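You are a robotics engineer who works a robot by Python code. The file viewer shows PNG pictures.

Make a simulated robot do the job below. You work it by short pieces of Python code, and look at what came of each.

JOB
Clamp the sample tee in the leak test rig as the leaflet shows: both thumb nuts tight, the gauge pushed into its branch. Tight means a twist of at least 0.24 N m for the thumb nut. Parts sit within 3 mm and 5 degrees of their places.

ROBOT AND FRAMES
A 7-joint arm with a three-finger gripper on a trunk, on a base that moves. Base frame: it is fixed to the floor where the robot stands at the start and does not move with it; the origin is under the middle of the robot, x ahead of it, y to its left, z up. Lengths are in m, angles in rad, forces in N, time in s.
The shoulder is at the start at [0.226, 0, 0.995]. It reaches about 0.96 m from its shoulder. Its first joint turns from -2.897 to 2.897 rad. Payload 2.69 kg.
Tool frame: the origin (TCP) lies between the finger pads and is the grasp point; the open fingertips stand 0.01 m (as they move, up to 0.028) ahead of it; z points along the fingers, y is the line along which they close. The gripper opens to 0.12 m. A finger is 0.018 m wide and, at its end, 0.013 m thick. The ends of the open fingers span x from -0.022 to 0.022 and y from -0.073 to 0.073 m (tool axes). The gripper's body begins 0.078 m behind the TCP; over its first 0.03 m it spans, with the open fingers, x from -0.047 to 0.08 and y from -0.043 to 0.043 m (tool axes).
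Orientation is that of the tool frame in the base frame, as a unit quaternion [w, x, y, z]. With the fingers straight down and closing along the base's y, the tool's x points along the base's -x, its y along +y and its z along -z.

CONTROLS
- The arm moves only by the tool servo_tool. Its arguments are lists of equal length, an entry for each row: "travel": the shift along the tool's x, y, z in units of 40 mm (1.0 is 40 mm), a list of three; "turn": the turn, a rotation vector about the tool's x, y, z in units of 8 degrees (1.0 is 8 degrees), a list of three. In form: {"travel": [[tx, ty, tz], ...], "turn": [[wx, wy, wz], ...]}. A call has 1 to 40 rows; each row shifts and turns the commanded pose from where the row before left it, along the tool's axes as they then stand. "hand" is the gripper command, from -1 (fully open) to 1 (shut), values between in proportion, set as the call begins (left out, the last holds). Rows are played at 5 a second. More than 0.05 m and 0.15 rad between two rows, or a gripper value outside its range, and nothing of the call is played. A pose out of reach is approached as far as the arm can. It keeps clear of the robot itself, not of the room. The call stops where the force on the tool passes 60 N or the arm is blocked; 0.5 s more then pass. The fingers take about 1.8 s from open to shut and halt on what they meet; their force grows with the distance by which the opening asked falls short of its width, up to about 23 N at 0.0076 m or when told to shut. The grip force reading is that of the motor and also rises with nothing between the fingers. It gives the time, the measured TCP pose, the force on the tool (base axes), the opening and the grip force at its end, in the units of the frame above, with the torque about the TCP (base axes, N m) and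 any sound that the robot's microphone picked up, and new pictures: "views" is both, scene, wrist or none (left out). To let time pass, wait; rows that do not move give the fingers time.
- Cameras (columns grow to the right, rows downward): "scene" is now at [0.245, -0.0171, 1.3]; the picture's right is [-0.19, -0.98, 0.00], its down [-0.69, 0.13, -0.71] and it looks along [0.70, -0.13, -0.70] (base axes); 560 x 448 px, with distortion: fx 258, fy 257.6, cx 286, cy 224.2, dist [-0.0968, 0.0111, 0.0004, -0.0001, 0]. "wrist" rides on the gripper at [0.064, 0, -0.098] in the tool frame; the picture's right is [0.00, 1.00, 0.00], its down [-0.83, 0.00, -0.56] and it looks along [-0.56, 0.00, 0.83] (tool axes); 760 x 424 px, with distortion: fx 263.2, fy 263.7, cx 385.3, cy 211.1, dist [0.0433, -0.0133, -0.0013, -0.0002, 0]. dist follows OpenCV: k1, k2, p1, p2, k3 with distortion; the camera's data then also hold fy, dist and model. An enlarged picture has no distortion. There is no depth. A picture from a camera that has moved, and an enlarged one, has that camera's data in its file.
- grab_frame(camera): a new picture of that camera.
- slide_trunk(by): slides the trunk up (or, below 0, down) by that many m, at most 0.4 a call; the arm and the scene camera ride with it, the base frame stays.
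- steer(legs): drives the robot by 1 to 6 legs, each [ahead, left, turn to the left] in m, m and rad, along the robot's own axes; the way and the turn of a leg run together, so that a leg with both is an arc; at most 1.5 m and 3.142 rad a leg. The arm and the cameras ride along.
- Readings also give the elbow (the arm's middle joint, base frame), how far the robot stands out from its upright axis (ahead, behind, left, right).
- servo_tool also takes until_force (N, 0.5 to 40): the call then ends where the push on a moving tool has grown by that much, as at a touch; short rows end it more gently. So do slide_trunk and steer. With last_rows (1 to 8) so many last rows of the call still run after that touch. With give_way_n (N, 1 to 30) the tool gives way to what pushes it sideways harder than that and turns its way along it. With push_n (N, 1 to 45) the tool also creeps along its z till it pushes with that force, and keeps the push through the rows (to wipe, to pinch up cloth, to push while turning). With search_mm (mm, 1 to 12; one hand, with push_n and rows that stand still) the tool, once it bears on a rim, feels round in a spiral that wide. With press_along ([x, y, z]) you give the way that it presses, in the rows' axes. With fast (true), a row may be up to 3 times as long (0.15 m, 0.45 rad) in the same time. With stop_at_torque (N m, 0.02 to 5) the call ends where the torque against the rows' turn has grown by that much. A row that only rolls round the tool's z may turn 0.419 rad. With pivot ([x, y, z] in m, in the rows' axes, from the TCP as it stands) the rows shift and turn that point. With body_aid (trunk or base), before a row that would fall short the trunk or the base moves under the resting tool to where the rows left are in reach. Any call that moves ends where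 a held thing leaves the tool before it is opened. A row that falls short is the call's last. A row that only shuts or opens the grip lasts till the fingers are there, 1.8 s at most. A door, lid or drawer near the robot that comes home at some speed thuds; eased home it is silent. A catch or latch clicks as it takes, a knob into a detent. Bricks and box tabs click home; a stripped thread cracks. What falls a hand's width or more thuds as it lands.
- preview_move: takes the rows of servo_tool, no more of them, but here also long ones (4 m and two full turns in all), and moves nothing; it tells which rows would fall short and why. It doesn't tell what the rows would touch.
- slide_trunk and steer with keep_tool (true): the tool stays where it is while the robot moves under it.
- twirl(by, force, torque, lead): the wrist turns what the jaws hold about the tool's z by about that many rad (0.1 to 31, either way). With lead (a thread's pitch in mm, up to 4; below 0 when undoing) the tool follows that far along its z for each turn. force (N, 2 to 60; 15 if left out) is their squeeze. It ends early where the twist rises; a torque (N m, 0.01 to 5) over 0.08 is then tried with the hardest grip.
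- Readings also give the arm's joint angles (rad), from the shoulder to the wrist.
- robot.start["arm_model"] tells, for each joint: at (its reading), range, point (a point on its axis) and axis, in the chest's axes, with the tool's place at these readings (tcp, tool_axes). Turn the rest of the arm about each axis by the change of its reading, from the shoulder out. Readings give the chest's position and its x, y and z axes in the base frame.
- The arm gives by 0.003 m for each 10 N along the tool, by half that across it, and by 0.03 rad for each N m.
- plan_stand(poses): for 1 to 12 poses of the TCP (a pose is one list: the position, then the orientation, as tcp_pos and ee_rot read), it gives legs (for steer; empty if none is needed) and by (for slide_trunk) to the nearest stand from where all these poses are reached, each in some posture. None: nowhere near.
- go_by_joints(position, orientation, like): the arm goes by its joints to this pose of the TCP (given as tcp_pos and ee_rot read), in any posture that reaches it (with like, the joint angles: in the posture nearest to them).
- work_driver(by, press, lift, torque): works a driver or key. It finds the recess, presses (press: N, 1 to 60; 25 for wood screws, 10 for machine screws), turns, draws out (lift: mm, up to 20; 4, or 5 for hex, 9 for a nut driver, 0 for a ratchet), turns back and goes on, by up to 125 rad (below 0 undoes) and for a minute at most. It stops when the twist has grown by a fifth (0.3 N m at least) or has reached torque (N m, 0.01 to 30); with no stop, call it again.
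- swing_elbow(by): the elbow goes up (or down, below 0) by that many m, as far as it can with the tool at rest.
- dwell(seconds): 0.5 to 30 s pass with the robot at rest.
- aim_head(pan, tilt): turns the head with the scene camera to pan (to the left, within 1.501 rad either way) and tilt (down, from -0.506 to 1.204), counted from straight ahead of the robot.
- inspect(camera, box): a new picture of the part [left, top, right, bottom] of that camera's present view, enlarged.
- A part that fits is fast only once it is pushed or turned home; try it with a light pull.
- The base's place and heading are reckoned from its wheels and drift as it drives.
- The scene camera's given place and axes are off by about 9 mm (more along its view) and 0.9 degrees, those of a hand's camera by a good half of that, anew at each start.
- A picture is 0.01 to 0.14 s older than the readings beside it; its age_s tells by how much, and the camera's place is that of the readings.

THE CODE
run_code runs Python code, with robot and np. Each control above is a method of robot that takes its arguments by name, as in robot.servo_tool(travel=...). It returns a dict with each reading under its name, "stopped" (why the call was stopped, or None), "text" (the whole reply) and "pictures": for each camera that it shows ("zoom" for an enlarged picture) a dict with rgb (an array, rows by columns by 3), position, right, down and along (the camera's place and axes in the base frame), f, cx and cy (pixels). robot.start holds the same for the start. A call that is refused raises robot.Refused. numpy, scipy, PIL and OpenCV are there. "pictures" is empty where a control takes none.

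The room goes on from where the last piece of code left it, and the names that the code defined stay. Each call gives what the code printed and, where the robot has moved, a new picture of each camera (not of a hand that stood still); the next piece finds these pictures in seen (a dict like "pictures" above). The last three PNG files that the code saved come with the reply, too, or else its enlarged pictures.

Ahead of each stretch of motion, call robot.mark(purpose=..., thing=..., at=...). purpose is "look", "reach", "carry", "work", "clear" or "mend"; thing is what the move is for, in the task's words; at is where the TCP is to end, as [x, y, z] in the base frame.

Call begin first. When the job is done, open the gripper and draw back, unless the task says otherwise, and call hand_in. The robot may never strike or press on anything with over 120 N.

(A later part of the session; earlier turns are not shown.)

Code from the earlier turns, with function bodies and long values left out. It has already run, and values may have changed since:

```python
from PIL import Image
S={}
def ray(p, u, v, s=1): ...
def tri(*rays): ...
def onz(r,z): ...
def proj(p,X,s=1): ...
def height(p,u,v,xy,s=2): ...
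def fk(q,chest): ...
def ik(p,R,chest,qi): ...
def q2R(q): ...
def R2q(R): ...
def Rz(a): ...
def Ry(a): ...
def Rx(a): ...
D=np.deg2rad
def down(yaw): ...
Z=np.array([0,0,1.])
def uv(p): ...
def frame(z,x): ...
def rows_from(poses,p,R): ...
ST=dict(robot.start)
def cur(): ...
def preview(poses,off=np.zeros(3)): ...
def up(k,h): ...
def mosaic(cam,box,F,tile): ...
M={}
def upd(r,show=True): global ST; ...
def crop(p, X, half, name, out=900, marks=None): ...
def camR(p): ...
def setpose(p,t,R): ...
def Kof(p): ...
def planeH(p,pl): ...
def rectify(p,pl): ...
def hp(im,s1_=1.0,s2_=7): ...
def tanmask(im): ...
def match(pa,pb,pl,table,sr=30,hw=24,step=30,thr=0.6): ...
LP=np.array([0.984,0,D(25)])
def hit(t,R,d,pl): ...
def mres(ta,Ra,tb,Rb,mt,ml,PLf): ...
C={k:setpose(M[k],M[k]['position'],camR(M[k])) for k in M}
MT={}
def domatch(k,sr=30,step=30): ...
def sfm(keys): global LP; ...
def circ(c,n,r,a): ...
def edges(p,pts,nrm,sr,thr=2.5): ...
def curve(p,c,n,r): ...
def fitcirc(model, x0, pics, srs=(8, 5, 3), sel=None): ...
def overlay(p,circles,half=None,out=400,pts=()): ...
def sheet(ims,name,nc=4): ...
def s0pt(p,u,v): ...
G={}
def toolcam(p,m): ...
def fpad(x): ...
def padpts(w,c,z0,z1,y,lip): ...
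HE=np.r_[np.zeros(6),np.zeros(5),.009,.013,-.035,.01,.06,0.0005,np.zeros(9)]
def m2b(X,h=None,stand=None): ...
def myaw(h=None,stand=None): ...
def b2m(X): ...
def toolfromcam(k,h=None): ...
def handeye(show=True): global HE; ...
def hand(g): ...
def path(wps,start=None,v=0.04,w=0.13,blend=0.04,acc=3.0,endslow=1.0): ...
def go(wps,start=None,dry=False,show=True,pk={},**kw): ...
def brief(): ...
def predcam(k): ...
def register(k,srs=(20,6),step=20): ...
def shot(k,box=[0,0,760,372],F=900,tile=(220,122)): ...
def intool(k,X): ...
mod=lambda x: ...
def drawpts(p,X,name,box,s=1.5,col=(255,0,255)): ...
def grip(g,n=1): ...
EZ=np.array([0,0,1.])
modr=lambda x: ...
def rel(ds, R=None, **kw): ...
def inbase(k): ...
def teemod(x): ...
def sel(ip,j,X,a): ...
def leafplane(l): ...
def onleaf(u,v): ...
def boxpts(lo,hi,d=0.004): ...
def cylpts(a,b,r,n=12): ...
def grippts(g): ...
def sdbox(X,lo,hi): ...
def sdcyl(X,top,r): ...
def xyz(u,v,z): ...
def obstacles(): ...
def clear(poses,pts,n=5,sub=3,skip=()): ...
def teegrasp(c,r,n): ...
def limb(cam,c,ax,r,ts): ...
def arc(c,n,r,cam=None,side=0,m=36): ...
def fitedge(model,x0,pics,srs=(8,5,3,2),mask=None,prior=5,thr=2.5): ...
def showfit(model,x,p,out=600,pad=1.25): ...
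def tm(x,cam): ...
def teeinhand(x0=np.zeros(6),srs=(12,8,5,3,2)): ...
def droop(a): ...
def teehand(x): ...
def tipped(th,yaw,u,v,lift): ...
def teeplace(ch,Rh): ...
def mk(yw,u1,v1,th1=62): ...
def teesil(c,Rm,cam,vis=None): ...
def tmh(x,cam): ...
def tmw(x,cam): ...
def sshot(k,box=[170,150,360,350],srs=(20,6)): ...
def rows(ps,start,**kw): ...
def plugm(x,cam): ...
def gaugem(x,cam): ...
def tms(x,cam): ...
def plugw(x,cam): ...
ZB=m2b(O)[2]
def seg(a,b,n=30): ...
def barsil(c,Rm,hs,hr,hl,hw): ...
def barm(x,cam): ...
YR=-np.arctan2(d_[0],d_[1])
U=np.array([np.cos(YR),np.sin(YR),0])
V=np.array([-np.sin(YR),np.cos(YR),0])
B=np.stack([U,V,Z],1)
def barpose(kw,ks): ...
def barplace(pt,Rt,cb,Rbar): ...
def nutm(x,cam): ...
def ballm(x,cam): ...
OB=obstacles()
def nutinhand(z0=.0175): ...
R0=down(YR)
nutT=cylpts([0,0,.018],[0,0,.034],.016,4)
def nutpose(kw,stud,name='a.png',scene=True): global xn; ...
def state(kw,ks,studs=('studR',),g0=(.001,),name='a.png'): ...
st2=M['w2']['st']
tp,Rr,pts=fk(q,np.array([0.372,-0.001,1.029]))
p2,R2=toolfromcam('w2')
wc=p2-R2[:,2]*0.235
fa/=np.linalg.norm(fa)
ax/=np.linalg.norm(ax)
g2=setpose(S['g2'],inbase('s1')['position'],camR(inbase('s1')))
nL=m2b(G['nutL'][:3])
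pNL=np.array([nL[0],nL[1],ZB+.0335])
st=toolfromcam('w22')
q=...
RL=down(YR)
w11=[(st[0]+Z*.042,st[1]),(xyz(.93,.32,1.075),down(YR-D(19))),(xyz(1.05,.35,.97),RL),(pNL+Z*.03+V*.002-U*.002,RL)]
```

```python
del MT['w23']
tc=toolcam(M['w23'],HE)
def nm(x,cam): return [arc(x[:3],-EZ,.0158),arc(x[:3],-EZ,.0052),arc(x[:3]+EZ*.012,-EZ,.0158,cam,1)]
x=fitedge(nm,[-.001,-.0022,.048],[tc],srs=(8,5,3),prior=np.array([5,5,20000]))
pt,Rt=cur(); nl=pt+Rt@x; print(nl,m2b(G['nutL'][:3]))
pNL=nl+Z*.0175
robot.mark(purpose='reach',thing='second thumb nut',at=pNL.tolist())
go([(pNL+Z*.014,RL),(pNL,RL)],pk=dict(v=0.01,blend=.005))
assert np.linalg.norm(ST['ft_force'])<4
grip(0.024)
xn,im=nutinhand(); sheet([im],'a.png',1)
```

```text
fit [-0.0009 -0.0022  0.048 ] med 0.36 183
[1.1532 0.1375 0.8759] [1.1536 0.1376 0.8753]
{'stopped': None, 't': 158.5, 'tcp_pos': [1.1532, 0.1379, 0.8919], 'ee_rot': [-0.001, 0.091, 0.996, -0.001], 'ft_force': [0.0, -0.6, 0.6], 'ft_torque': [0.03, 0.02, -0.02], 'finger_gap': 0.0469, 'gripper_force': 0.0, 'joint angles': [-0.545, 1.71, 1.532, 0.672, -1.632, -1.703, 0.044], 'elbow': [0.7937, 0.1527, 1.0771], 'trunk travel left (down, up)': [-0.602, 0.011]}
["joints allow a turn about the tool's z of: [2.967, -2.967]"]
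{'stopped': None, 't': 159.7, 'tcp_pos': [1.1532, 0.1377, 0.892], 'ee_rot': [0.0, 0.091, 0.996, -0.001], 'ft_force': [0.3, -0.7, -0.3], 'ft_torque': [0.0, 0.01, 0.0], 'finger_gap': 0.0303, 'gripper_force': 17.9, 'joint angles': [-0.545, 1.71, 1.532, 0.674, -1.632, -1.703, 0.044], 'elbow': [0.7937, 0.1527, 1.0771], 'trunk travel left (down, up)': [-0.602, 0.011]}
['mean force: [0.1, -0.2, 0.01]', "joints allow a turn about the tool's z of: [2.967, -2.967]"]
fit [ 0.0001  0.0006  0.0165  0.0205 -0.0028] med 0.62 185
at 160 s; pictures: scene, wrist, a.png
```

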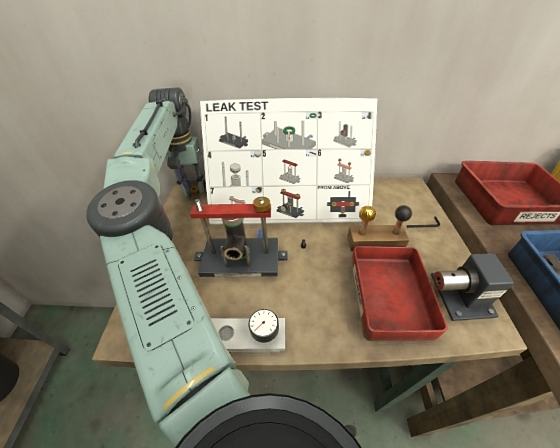

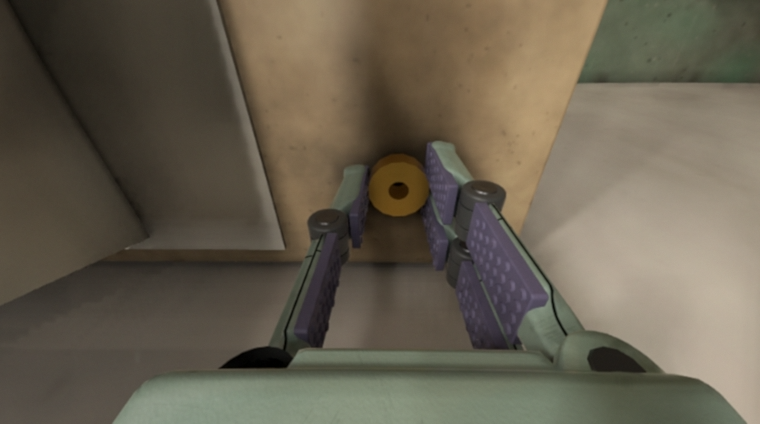

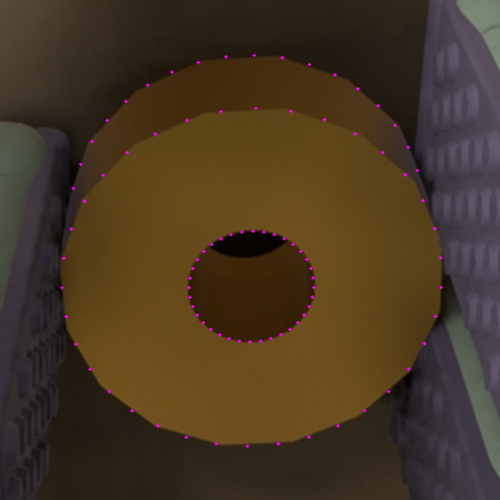

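```python
sL=m2b(G['studL'][:3]); st=cur()
pre=sL+Z*(xn[2]+.016+.005)-R0@[xn[0],xn[1],0]
w12=[(st[0]+Z*.035-U*.008+V*.002,R0),(xyz(1.0,.335,1.03),R0),(pre+Z*.022+U*.05+V*.035,R0),(pre+Z*.018,R0),(pre,R0)]
pk=dict(blend=[.017,.04,.03,.01],v=0.03,w=0.13,endslow=2.5,acc=4)
ps=go(w12,dry=True,pk=pk); clear(ps,grippts(.031)); clear(ps,nutT)
robot.mark(purpose='carry',thing='second thumb nut',at=(pre-Z*.021).tolist())
go(w12,pk=pk)
pt,Rt,nb=nutpose('w24','studL')
```

```text
20 every row is in reach
clear [('table', 9, 0), ('studL', 14, 19), ('wall', 21, 0), ('leaf', 21, 0), ('bar', 32, 19)]
clear [('table', 3, 0), ('studL', 11, 19), ('bar', 26, 19), ('leaf', 41, 8), ('tee', 44, 19)]
{'stopped': None, 't': 164.0, 'tcp_pos': [0.8915, 0.0742, 1.0671], 'ee_rot': [-0.001, 0.091, 0.996, -0.001], 'ft_force': [0.2, -0.8, -1.8], 'ft_torque': [-0.01, 0.01, -0.04], 'finger_gap': 0.0303, 'gripper_force': 18.1, 'joint angles': [-1.185, 1.981, 1.147, 1.773, -2.082, -1.864, -0.576], 'elbow': [0.622, 0.2841, 1.1815], 'trunk travel left (down, up)': [-0.602, 0.011]}
["joints allow a turn about the tool's z of: [3.665, -0.524]"]
w24 n 261 461 med 0.089 sd [0.07 0.04 0.04 0.09 0.21 0.06]
fit [ 0.0001  0.0006  0.0166  0.0261 -0.0042] med 0.75 179
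nut bottom - stud tip [ 1.13 -0.11  6.1 ] tool z [ 0.0007 -0.0018 -1.    ] tool-stud [ 1.21 -0.72 13.67]
at 164 s; pictures: scene, wrist, a.png
```

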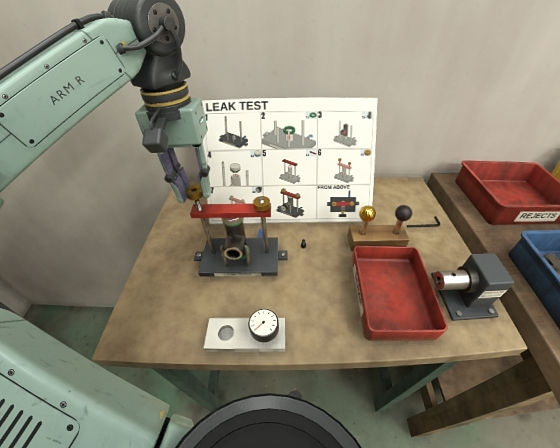

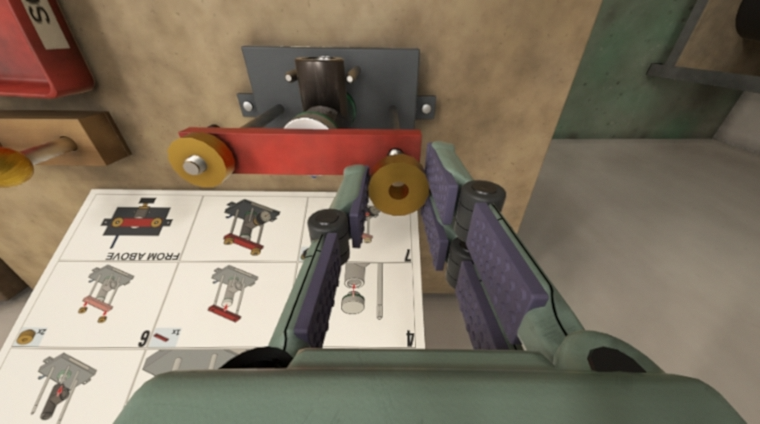

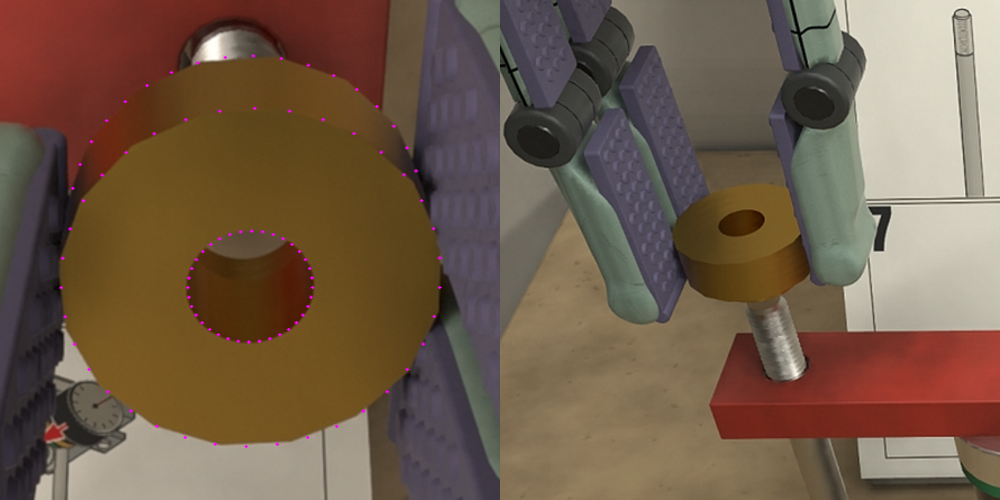

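```python
p0=sL-R0@[xn[0]*.7,xn[1]*.7,xn[2]+.016]
robot.mark(purpose='carry',thing='second thumb nut',at=(p0-Z*.016).tolist())
rows([(p0+Z*h,R0) for h in [.004,.002,.0005,-.001,-.003,-.006,-.009,-.012,-.014,-.0155,-.0165,-.0175,-.0185]],(pt,Rt),until_force=3)
pt,Rt,nb=nutpose('w25','studL')
```

```text
{'stopped': "stopped in row 12: the force on the tool changed by as much as was asked; the commanded pose now lies on the row's line, as far along as the tool got", 't': 166.9, 'tcp_pos': [0.8906, 0.0756, 1.0444], 'ee_rot': [0.0, 0.09, 0.996, -0.001], 'ft_force': [2.5, 0.7, 0.9], 'ft_torque': [0.03, -0.02, 0.07], 'finger_gap': 0.0303, 'gripper_force': 18.2, 'joint angles': [-1.196, 1.946, 1.166, 1.822, -2.053, -1.834, -0.593], 'elbow': [0.6242, 0.2947, 1.169], 'trunk travel left (down, up)': [-0.602, 0.011]}
["joints allow a turn about the tool's z of: [3.665, -0.698]", "stopped in row 12: the force on the tool changed by as much as was asked; the commanded pose now lies on the row's line, as far along as the tool got"]
w25 n 234 406 med 0.085 sd [0.07 0.05 0.05 0.11 0.24 0.08]
fit [ 0.0001  0.0006  0.0167  0.0241 -0.0052] med 0.62 175
nut bottom - stud tip [  0.2    0.14 -16.4 ] tool z [ 0.0021 -0.0015 -1.    ] tool-stud [ 0.27 -0.47 -8.73]
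at 167 s; pictures: scene, wrist, a.png
```

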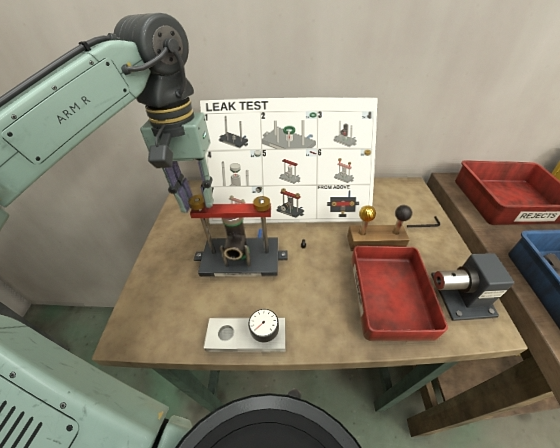

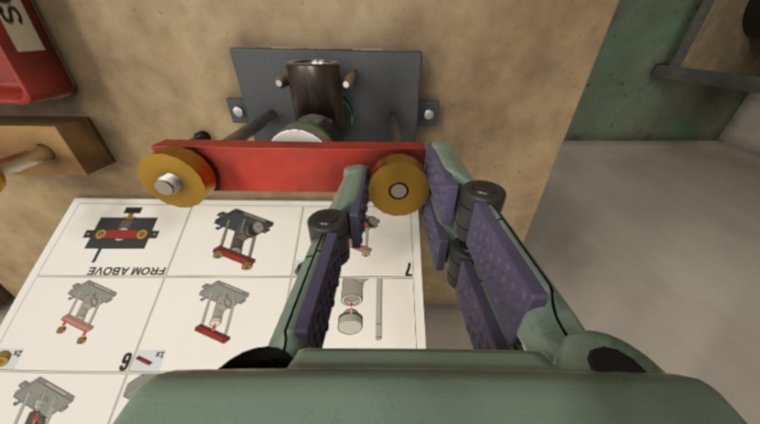

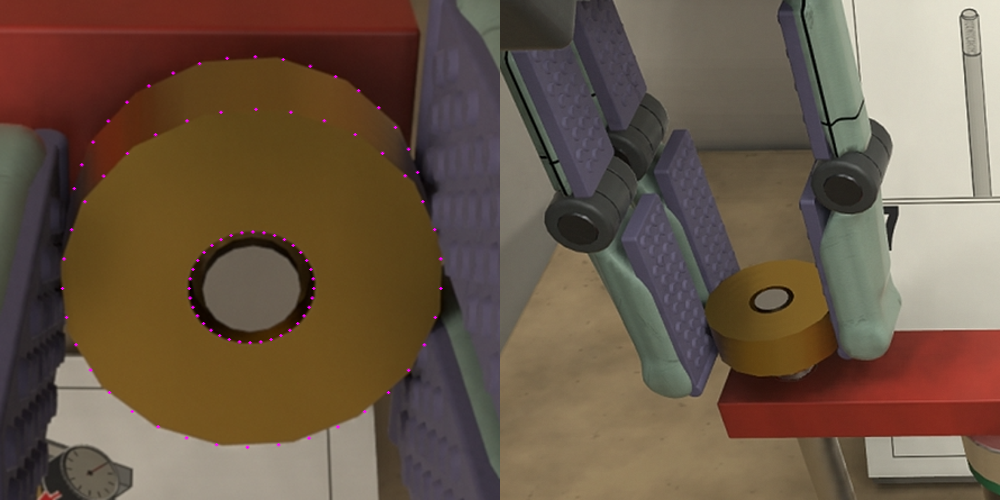

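```python
robot.mark(purpose='work',thing='second thumb nut',at=(pt-Z*.006).tolist())
upd(robot.twirl(by=29.0,force=15,torque=0.35,lead=1.5))
shot('w26'); sshot('s26'); state('w26','s26',studs=('studL','studR'),g0=(0,-.0007))
```

```text
t: 223.3
tcp_pos: [0.8909, 0.0771, 1.0365]
ee_rot: [0.0, 1.0, 0.005, 0.004]
ft_force: [1.5, -0.2, -0.2]
mean force: [1.38, -0.45, -0.04]
ft_torque: [0.0, 0.0, -0.02]
finger_gap: 0.046
gripper_force: 0.0
joint angles: [-1.108, 1.754, 1.044, 1.841, -1.909, -2.009, 2.269]
elbow: [0.6565, 0.2994, 1.1091]
trunk travel left (down, up): [-0.601, 0.012]
robot x, y, heading: [0.2446, -0.002, -0.007]
stands out: [0.732, 0.306, 0.37, 0.306]
chest position: [0.3711, -0.0008, 1.024]
chest axes: [[1.0, -0.0029, 0.0], [0.0029, 1.0, 0.0], [0.0, 0.0, 1.0]]
head pan, tilt: [-0.19, 0.78]
fingers rolled: 22.166
strokes: 8
w26 n 365 18 med 0.122 sd [0.08 0.07 0.04 0.17 0.25 0.09]
s26 n 219 188 med 0.086 sd [0.11 0.13 0.14 0.19 0.26 0.12]
moved [ 0.2479 -0.1954 -4.853 ] reported [ 0.3 -0.1 -4.8]
fit [ 0.0001 -0.0007 -0.      0.0116  0.0153 -0.0044] med 0.27 223
bar off [ 0.27 -0.71 -0.03] rot deg [ 0.5   0.98 -0.25]
fit [-0.0001 -0.      0.0007] med 0.45 218
studL nut off [-0.08 -0.04  0.68]
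fit [-0.0001  0.     -0.0005] med 0.33 193
studR nut off [-0.07  0.01 -0.47]
at 223 s; pictures: scene, wrist, a.png
```

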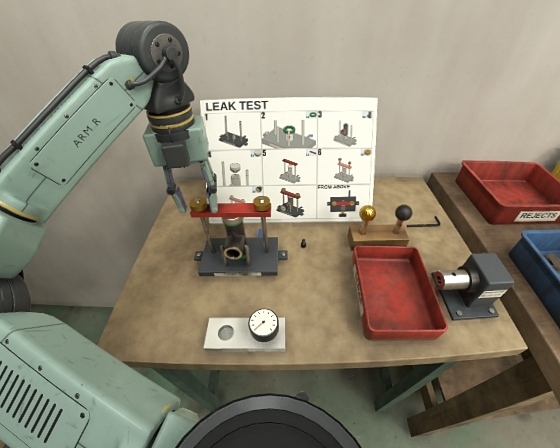

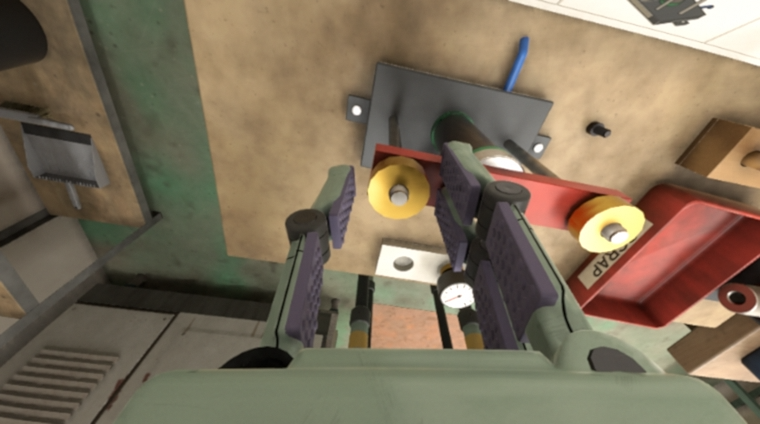

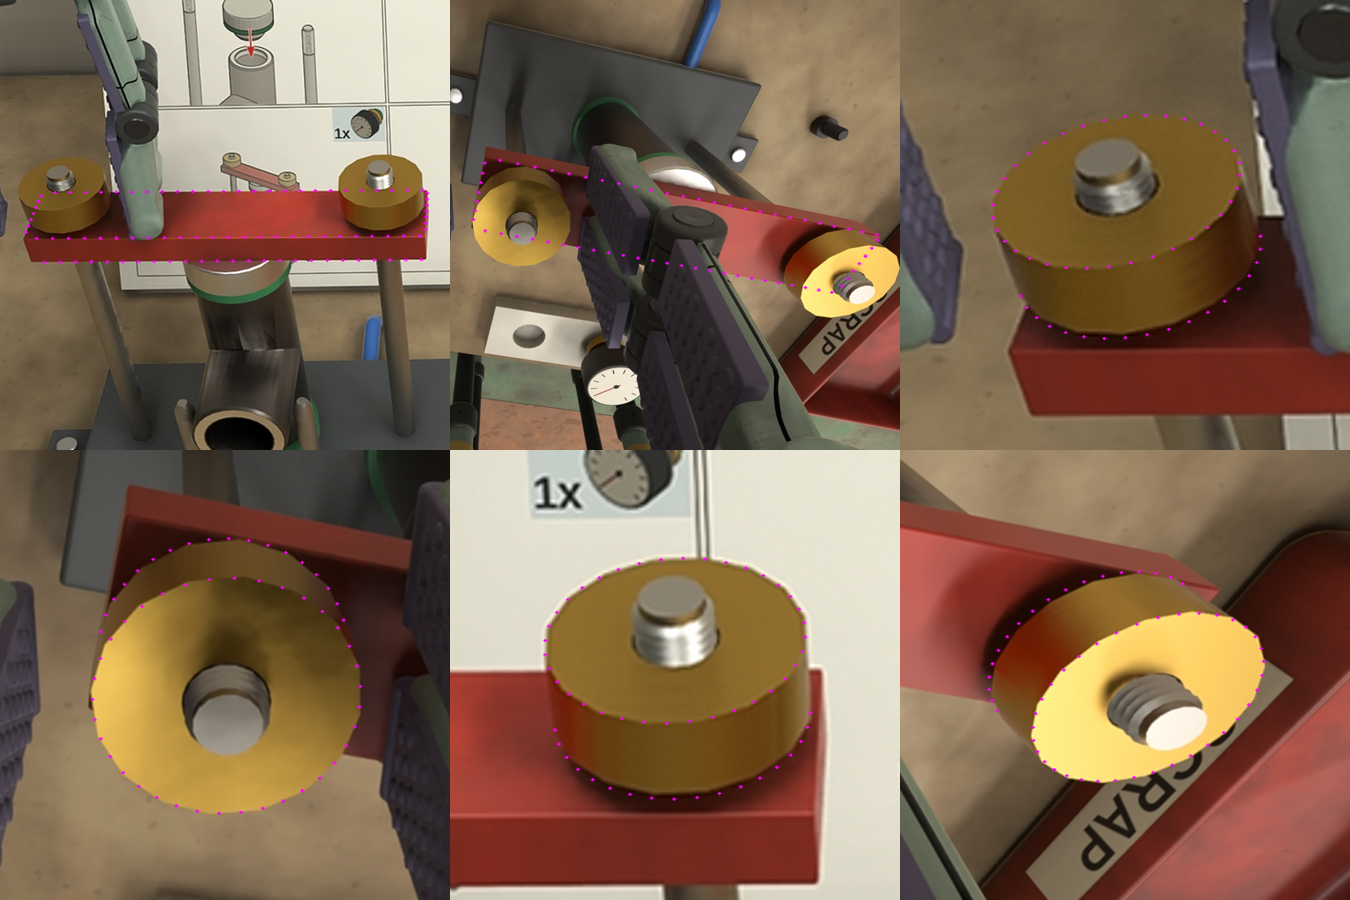

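```python
print({k:v for k,v in ST.items() if k not in('text','pictures')})
pt,Rt=toolfromcam('w26'); print((pt+Rt[:,2]*.028-m2b(G['studL'][:3]))@B*1000, Rt[:,2]@B, 'tips over bar',(pt[2]-.028-(ZB+.1475))*1000)
```

```text
{'stopped': None, 't': 223.3, 'tcp_pos': [0.8909, 0.0771, 1.0365], 'ee_rot': [0.0, 1.0, 0.005, 0.004], 'ft_force': [1.5, -0.2, -0.2], 'mean force': [1.38, -0.45, -0.04], 'ft_torque': [0.0, 0.0, -0.02], 'finger_gap': 0.046, 'gripper_force': 0.0, 'joint angles': [-1.108, 1.754, 1.044, 1.841, -1.909, -2.009, 2.269], 'elbow': [0.6565, 0.2994, 1.1091], 'trunk travel left (down, up)': [-0.601, 0.012], 'robot x, y, heading': [0.2446, -0.002, -0.007], 'stands out': [0.732, 0.306, 0.37, 0.306], 'chest position': [0.3711, -0.0008, 1.024], 'chest axes': [[1.0, -0.0029, 0.0], [0.0029, 1.0, 0.0], [0.0, 0.0, 1.0]], 'head pan, tilt': [-0.19, 0.78], 'fingers rolled': 22.166, 'strokes': 8}
[ -0.1193   0.5576 -19.7464] [ 0.0085  0.0044 -1.    ] tips over bar 1.9212279737972349
at 223 s; pictures: none, as the robot has not moved
```

```python
robot.mark(purpose='work',thing='second thumb nut',at=(pt+Z*.002).tolist())
w_=np.array([.5,1,1,1,1,1,1,1,.5]); w_/=w_.sum()
upd(robot.servo_tool(travel=[[0,0,-0.002*a/0.04] for a in w_],turn=[[0,0,-2.8*a/D(8)] for a in w_]),False); brief()
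upd(robot.twirl(by=6.0,force=15,torque=0.35,lead=1.5))
```

```text
{'stopped': None, 't': 225.6, 'tcp_pos': [0.8905, 0.0777, 1.0385], 'ee_rot': [0.004, 0.164, 0.986, 0.003], 'ft_force': [0.3, -1.0, 0.7], 'ft_torque': [0.02, 0.03, -0.02], 'finger_gap': 0.046, 'gripper_force': 0.1, 'joint angles': [-1.241, 2.028, 1.227, 1.84, -2.101, -1.744, -0.4], 'elbow': [0.6078, 0.2884, 1.1923], 'trunk travel left (down, up)': [-0.601, 0.012]}
["joints allow a turn about the tool's z of: [3.491, -0.349]"]
t: 240.9
tcp_pos: [0.8906, 0.0796, 1.038]
ee_rot: [-0.001, 0.756, 0.654, 0.002]
ft_force: [-0.2, -0.1, 0.9]
mean force: [-0.04, -0.01, -0.24]
ft_torque: [-0.01, 0.02, 0.0]
finger_gap: 0.0456
gripper_force: 0.1
joint angles: [-1.105, 1.754, 1.044, 1.833, -1.909, -2.019, 0.86]
elbow: [0.6532, 0.2966, 1.1076]
trunk travel left (down, up): [-0.6, 0.013]
robot x, y, heading: [0.2447, -0.0021, -0.007]
stands out: [0.697, 0.306, 0.37, 0.306]
chest position: [0.3705, -0.0003, 1.0222]
chest axes: [[1.0, -0.0029, 0.0], [0.0029, 1.0, 0.0], [0.0, 0.0, 1.0]]
head pan, tilt: [-0.19, 0.78]
fingers rolled: 2.374
strokes: 3
stopped: the twist at the wrist rose to the torque asked for
at 241 s; pictures: scene, wrist
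```

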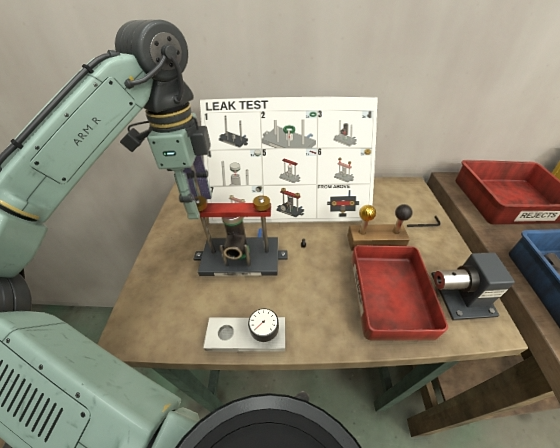

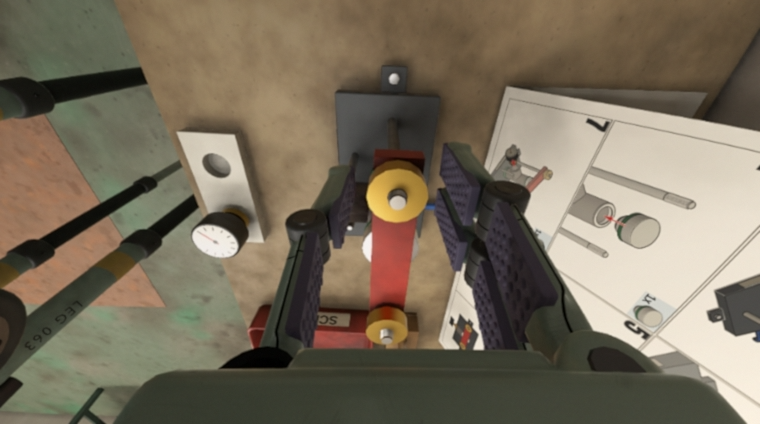

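```python
shot('w27'); sshot('s27'); state('w27','s27',studs=('studL','studR'),g0=(0,-.0005))
pt,Rt=toolfromcam('w27'); print((pt+Rt[:,2]*.028-m2b(G['studL'][:3]))@B*1000, Rt[:,2]@B, 'tips over bar',(pt[2]-.028-(ZB+.1475))*1000)
sR=m2b(G['studR'][:3]); RR=down(YR-D(20)); pR=np.array([sR[0],sR[1],ZB+.1465+.0335])
w13=[(pt+Z*.036,Rt),(pR+Z*.036,RR),(pR,RR)]
pk=dict(blend=.012,v=.03,endslow=2.5)
for k in('studL','studR'): OB['n'+k]=(lambda X,c=uv(m2b(G[k][:3])):sdcyl(X,np.array([c[0],c[1],ZB+.1635]),.016))
ps=go(w13,start=(pt,Rt),dry=True,pk=pk); clear(ps,grippts(.046))
```

```text
w27 n 294 216 med 0.087 sd [0.06 0.04 0.03 0.14 0.17 0.08]
s27 n 214 193 med 0.082 sd [0.11 0.13 0.14 0.18 0.26 0.12]
moved [ 0.2272 -0.2428 -5.704 ] reported [ 0.3 -0.1 -5.6]
fit [ 0.0002 -0.0006 -0.0003 -0.0049 -0.0101 -0.0108] med 0.48 246
bar off [ 0.26 -0.58 -0.29] rot deg [-0.17 -0.62 -0.62]
fit [ 0.0001 -0.0001  0.0002] med 0.5 178
studL nut off [ 0.14 -0.1   0.25]
fit [ 0.0001 -0.0001 -0.0005] med 0.3 196
studR nut off [ 0.1  -0.1  -0.48]
[  0.1268   2.4546 -19.6087] [ 0.0001  0.0054 -1.    ] tips over bar 2.059859410036946
17 every row is in reach
clear [('bar', 5, 16), ('nstudL', 7, 0), ('nstudR', 7, 14), ('tee', 17, 16), ('studL', 18, 0)]
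at 241 s; pictures: scene, wrist, a.png
```

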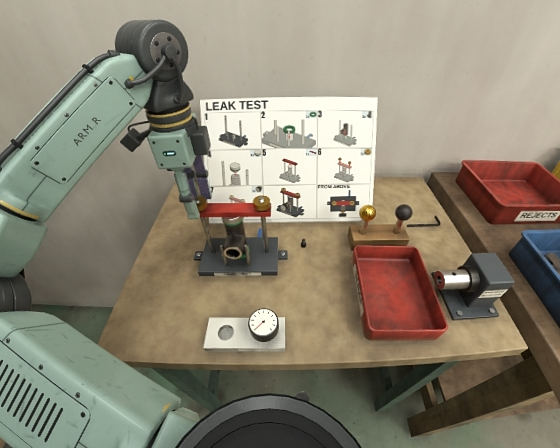

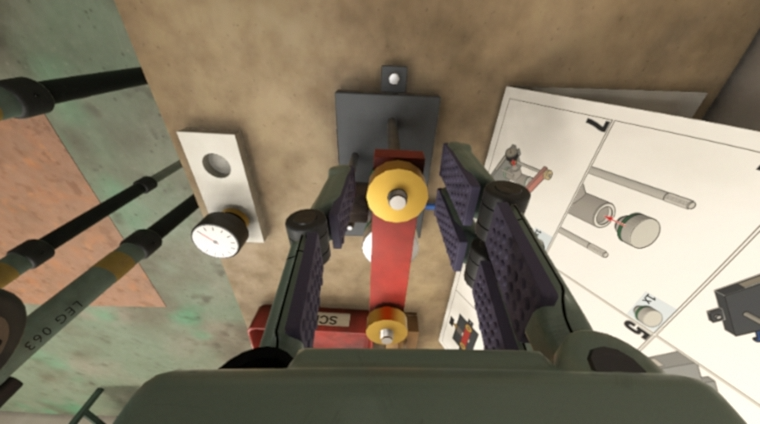

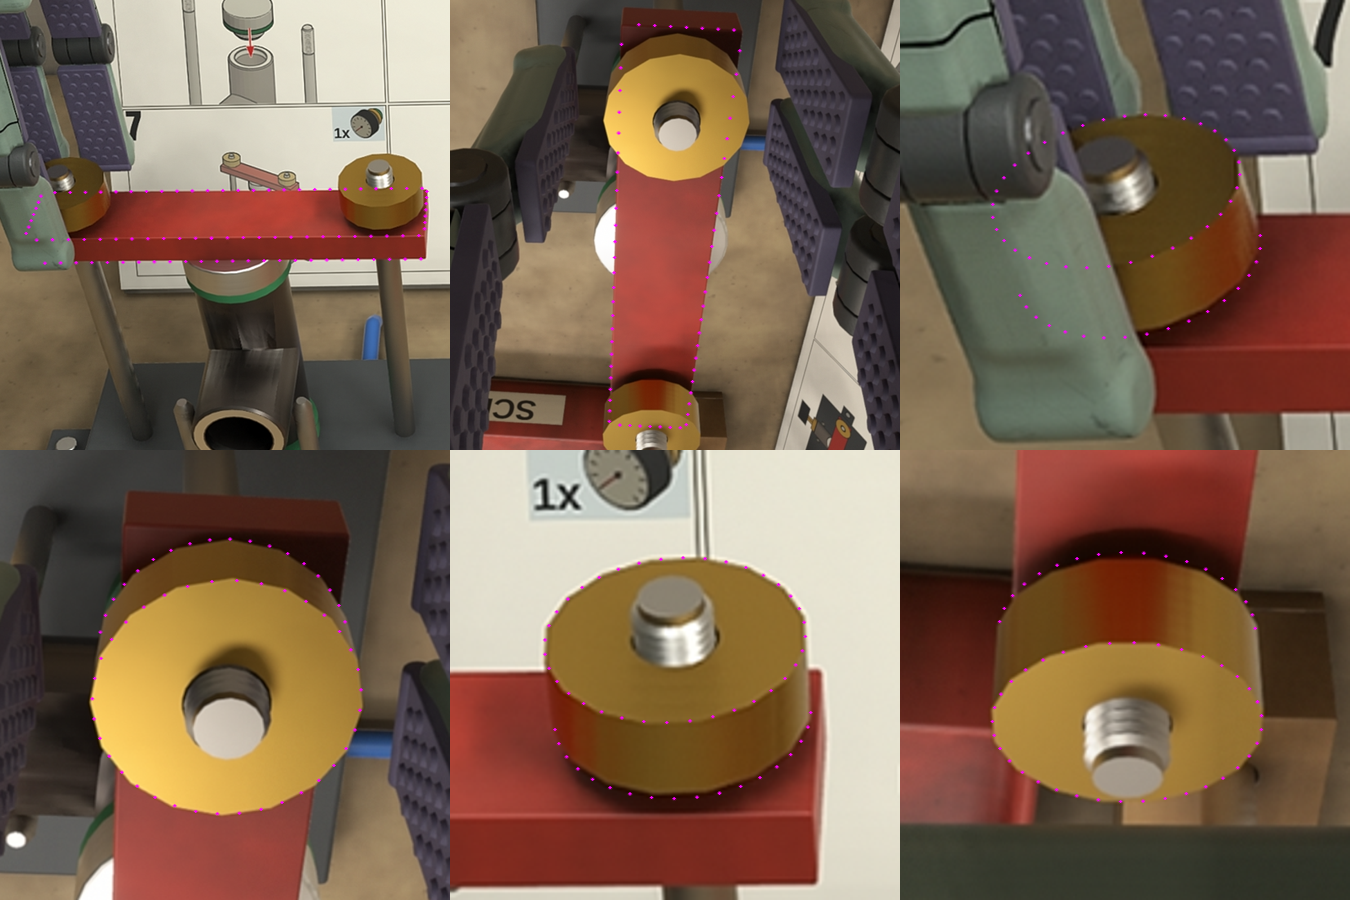

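```python
robot.mark(purpose='reach',thing='thumb nut',at=pR.tolist())
go(w13,start=(pt,Rt),pk=pk)
shot('w28'); pt,Rt=toolfromcam('w28'); print((pt+Rt[:,2]*.025-m2b(G['studR'][:3]))@B*1000, Rt[:,2]@B, 'tips over bar',(pt[2]-.028-(ZB+.1465))*1000)
```

```text
{'stopped': None, 't': 244.6, 'tcp_pos': [0.8707, -0.0404, 1.0415], 'ee_rot': [-0.002, 0.265, 0.964, 0.001], 'ft_force': [-0.3, -0.9, 0.7], 'ft_torque': [0.02, -0.03, 0.01], 'finger_gap': 0.0456, 'gripper_force': 0.0, 'joint angles': [-0.991, 1.993, 1.175, 1.92, -2.112, -1.766, -0.536], 'elbow': [0.679, 0.2492, 1.1914], 'trunk travel left (down, up)': [-0.607, 0.007]}
["joints allow a turn about the tool's z of: [3.665, -2.443]"]
w28 n 289 201 med 0.099 sd [0.06 0.03 0.04 0.07 0.17 0.06]
[  0.3768   0.2946 -12.8925] [-0.0017  0.0028 -1.    ] tips over bar 6.612516729275653
at 245 s; pictures: scene, wrist, 835_zoom.png, 836_zoom.png, 837_zoom.png
```

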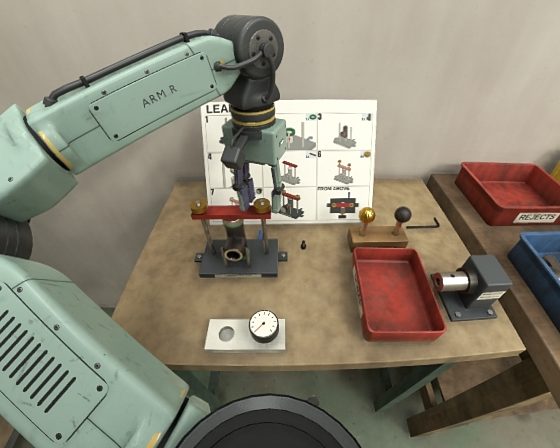

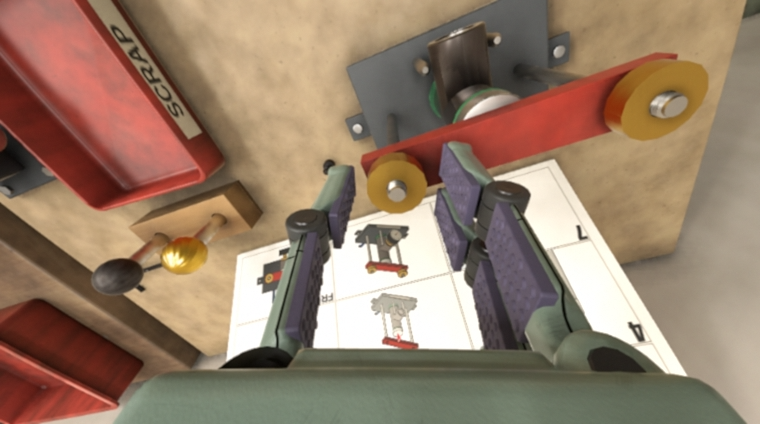

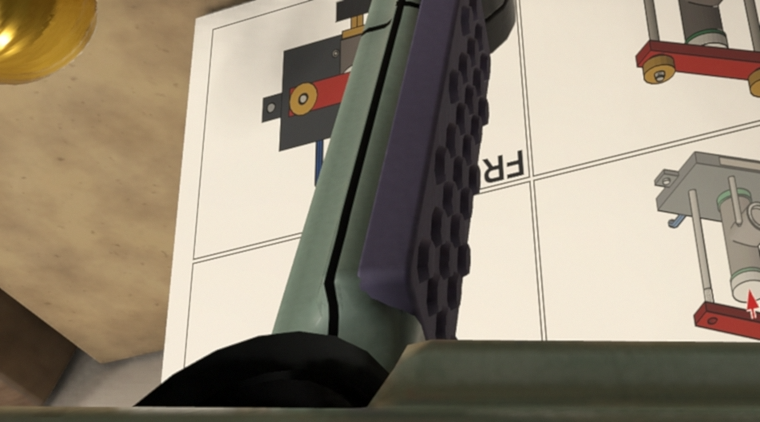

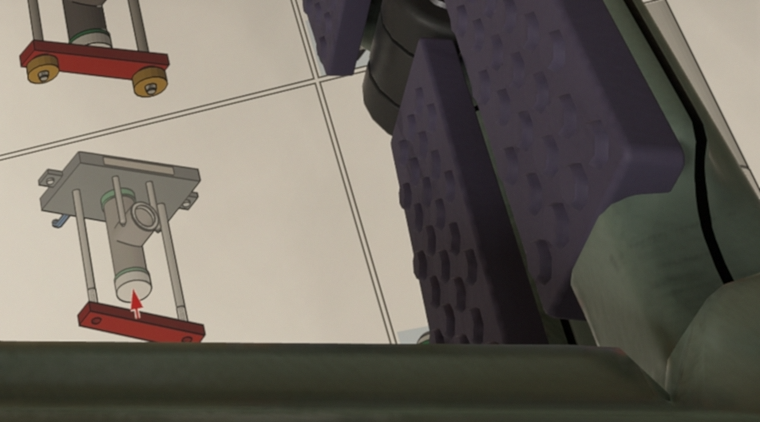

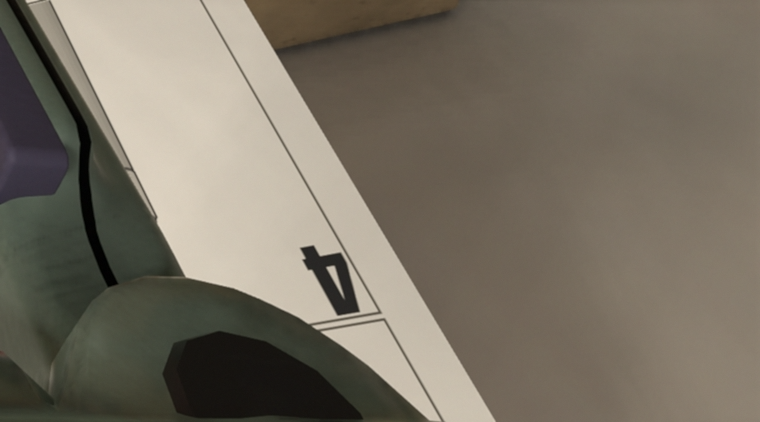

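```python
robot.mark(purpose='work',thing='thumb nut',at=pt.tolist())
upd(robot.twirl(by=3.0,force=15,torque=0.35,lead=1.5))
shot('w29'); sshot('s29',box=[150,100,400,370]); state('w29','s29',studs=('studL','studR'),g0=(0,-.0005))
```

```text
t: 254.0
tcp_pos: [0.869, -0.0397, 1.0406]
ee_rot: [0.001, 0.718, 0.696, 0.006]
ft_force: [0.3, 0.2, 0.7]
mean force: [0.31, 0.04, 0.33]
ft_torque: [0.02, 0.01, -0.02]
finger_gap: 0.046
gripper_force: 0.0
joint angles: [-0.883, 1.773, 1.033, 1.93, -1.967, -1.983, 0.412]
elbow: [0.7185, 0.2457, 1.1205]
trunk travel left (down, up): [-0.606, 0.007]
robot x, y, heading: [0.2446, -0.0021, -0.007]
stands out: [0.67, 0.306, 0.322, 0.306]
chest position: [0.3713, 0.0001, 1.0292]
chest axes: [[1.0, -0.0029, 0.0], [0.0029, 1.0, 0.0], [0.0, 0.0, 1.0]]
head pan, tilt: [-0.19, 0.78]
fingers rolled: 0.977
strokes: 2
stopped: the twist at the wrist rose to the torque asked for
w29 n 220 251 med 0.08 sd [0.06 0.04 0.03 0.15 0.16 0.08]
s29 n 336 278 med 0.09 sd [0.08 0.08 0.1  0.1  0.19 0.08]
moved [ 0.3081 -0.2074  0.9907] reported [ 0.3 -0.1  0.6]
fit [ 0.     -0.0007 -0.0001  0.006  -0.0114 -0.0094] med 0.48 208
bar off [ 0.12 -0.65 -0.07] rot deg [ 0.46 -0.58 -0.54]
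fit [ 0.0062  0.0014 -0.004 ] med 0.49 110
studL nut off [ 5.83  2.43 -4.04]
fit [-0.     -0.0001 -0.0005] med 0.48 189
studR nut off [-0.02 -0.07 -0.48]
at 254 s; pictures: scene, wrist, a.png
```

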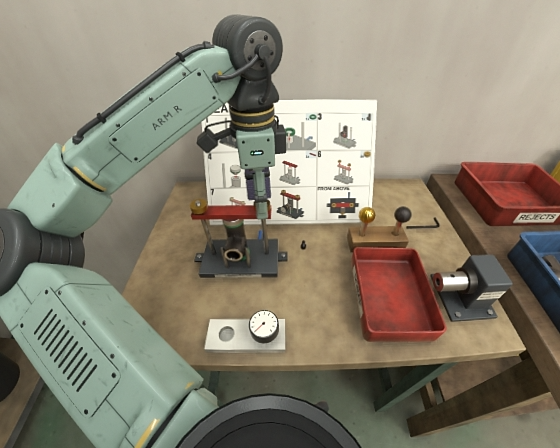

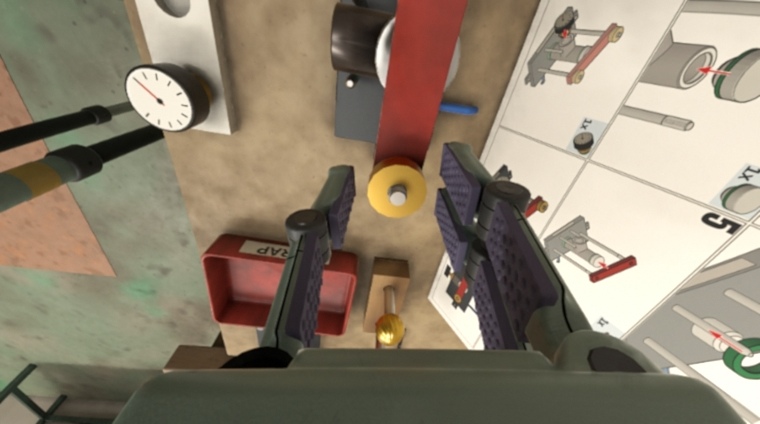

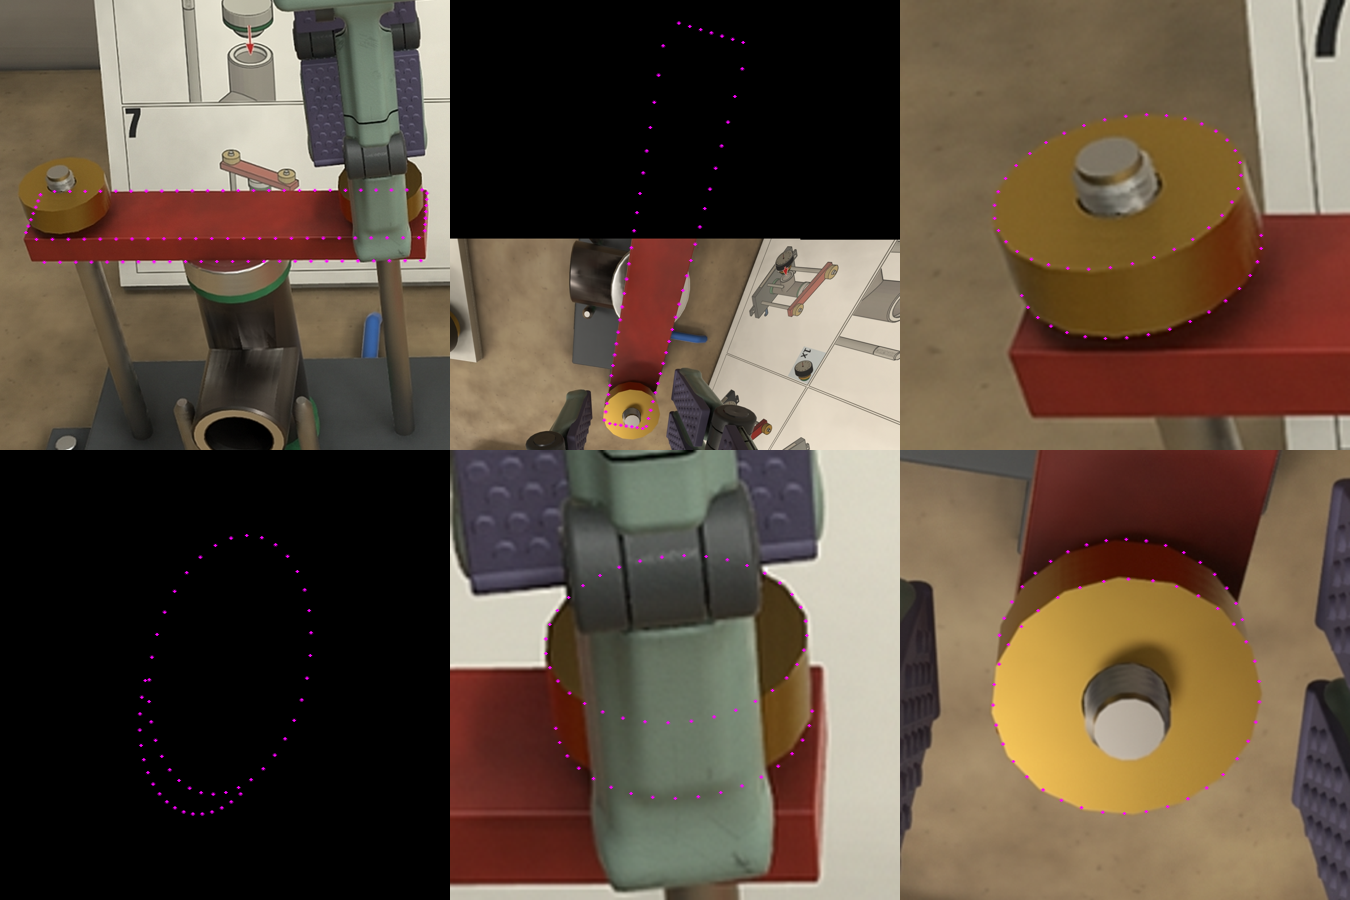

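```python
sp=m2b(G['spigot'][:3]); c0=np.array([sp[0],sp[1],ZB+.0712]); R0_=np.stack([Z,-U,np.cross(Z,-U)],1)
def tmb(x,cam):
    c=c0+x[:3]; Rm=Rz(x[3])@R0_; o=teesil(c,Rm,cam,(0,0,1))
    return [limb(cam,c,Z,.019,np.linspace(-.045,.03,30)),o[1]]+(o[4:] if (cam-c)@U<-.07 else [arc(c+Rm[:,1]*.0492,Rm[:,1],.0188,cam,1,48)])
pics=[inbase(k) for k in('s29','w29','w28')]
xs=fitedge(tmb,[0,0,0,-.02],pics,srs=(8,5,3,2)); print('offset uvz',xs[:3]@B*1000,'yaw',np.rad2deg(xs[3]))
ims=[showfit(tmb,xs,p,450) for p in pics]
pics=[inbase(k) for k in('s29','w29','w11','w16','w10')]
def gaugem(x,cam):
    c=x[:3]; return [arc(c,Z,.0225),limb(cam,c,Z,.0249,np.linspace(-.003,-.019,12)),arc(c-Z*.0227,Z,.0244,cam,1)]
gc=fitedge(gaugem,m2b(G['gauge'][:3]),pics,srs=(6,4,2)); G['gauge'][:3]=b2m(gc); print(uv(gc),gc[2]-ZB)
ims+=[showfit(gaugem,gc,p,450) for p in pics[:3]]; sheet(ims,'a.png',3)
# dial, seen from straight above with the rig's "ahead" up
pl_=(gc+V*.03+U*.03,-V,-U,0.0001,(600,600)); Image.fromarray(rectify(inbase('s29'),pl_)[0]).save('b.png')
crop(C['s1'],(1255,765),50,'c.png',600)
```

```text
code33:3: RuntimeWarning: invalid value encountered in sqrt
  w=cam-c; w=w-ax*(w@ax); d=np.linalg.norm(w); e1=w/d; e2=np.cross(ax,e1); ca=r/d; sa=np.sqrt(1-ca*ca)
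fit [0.0005 0.0005 0.0003 0.0018] med 0.27 451
offset uvz [0.3742 0.573  0.3233] yaw 0.10152681247361235
fit [ 0.6864 -0.0137  0.9177] med 0.24 658
[0.6778 0.1091 0.9177] 0.05837115673063742
c.png origin 1205 715 scale 6.0
at 254 s; pictures: a.png, b.png, c.png
```

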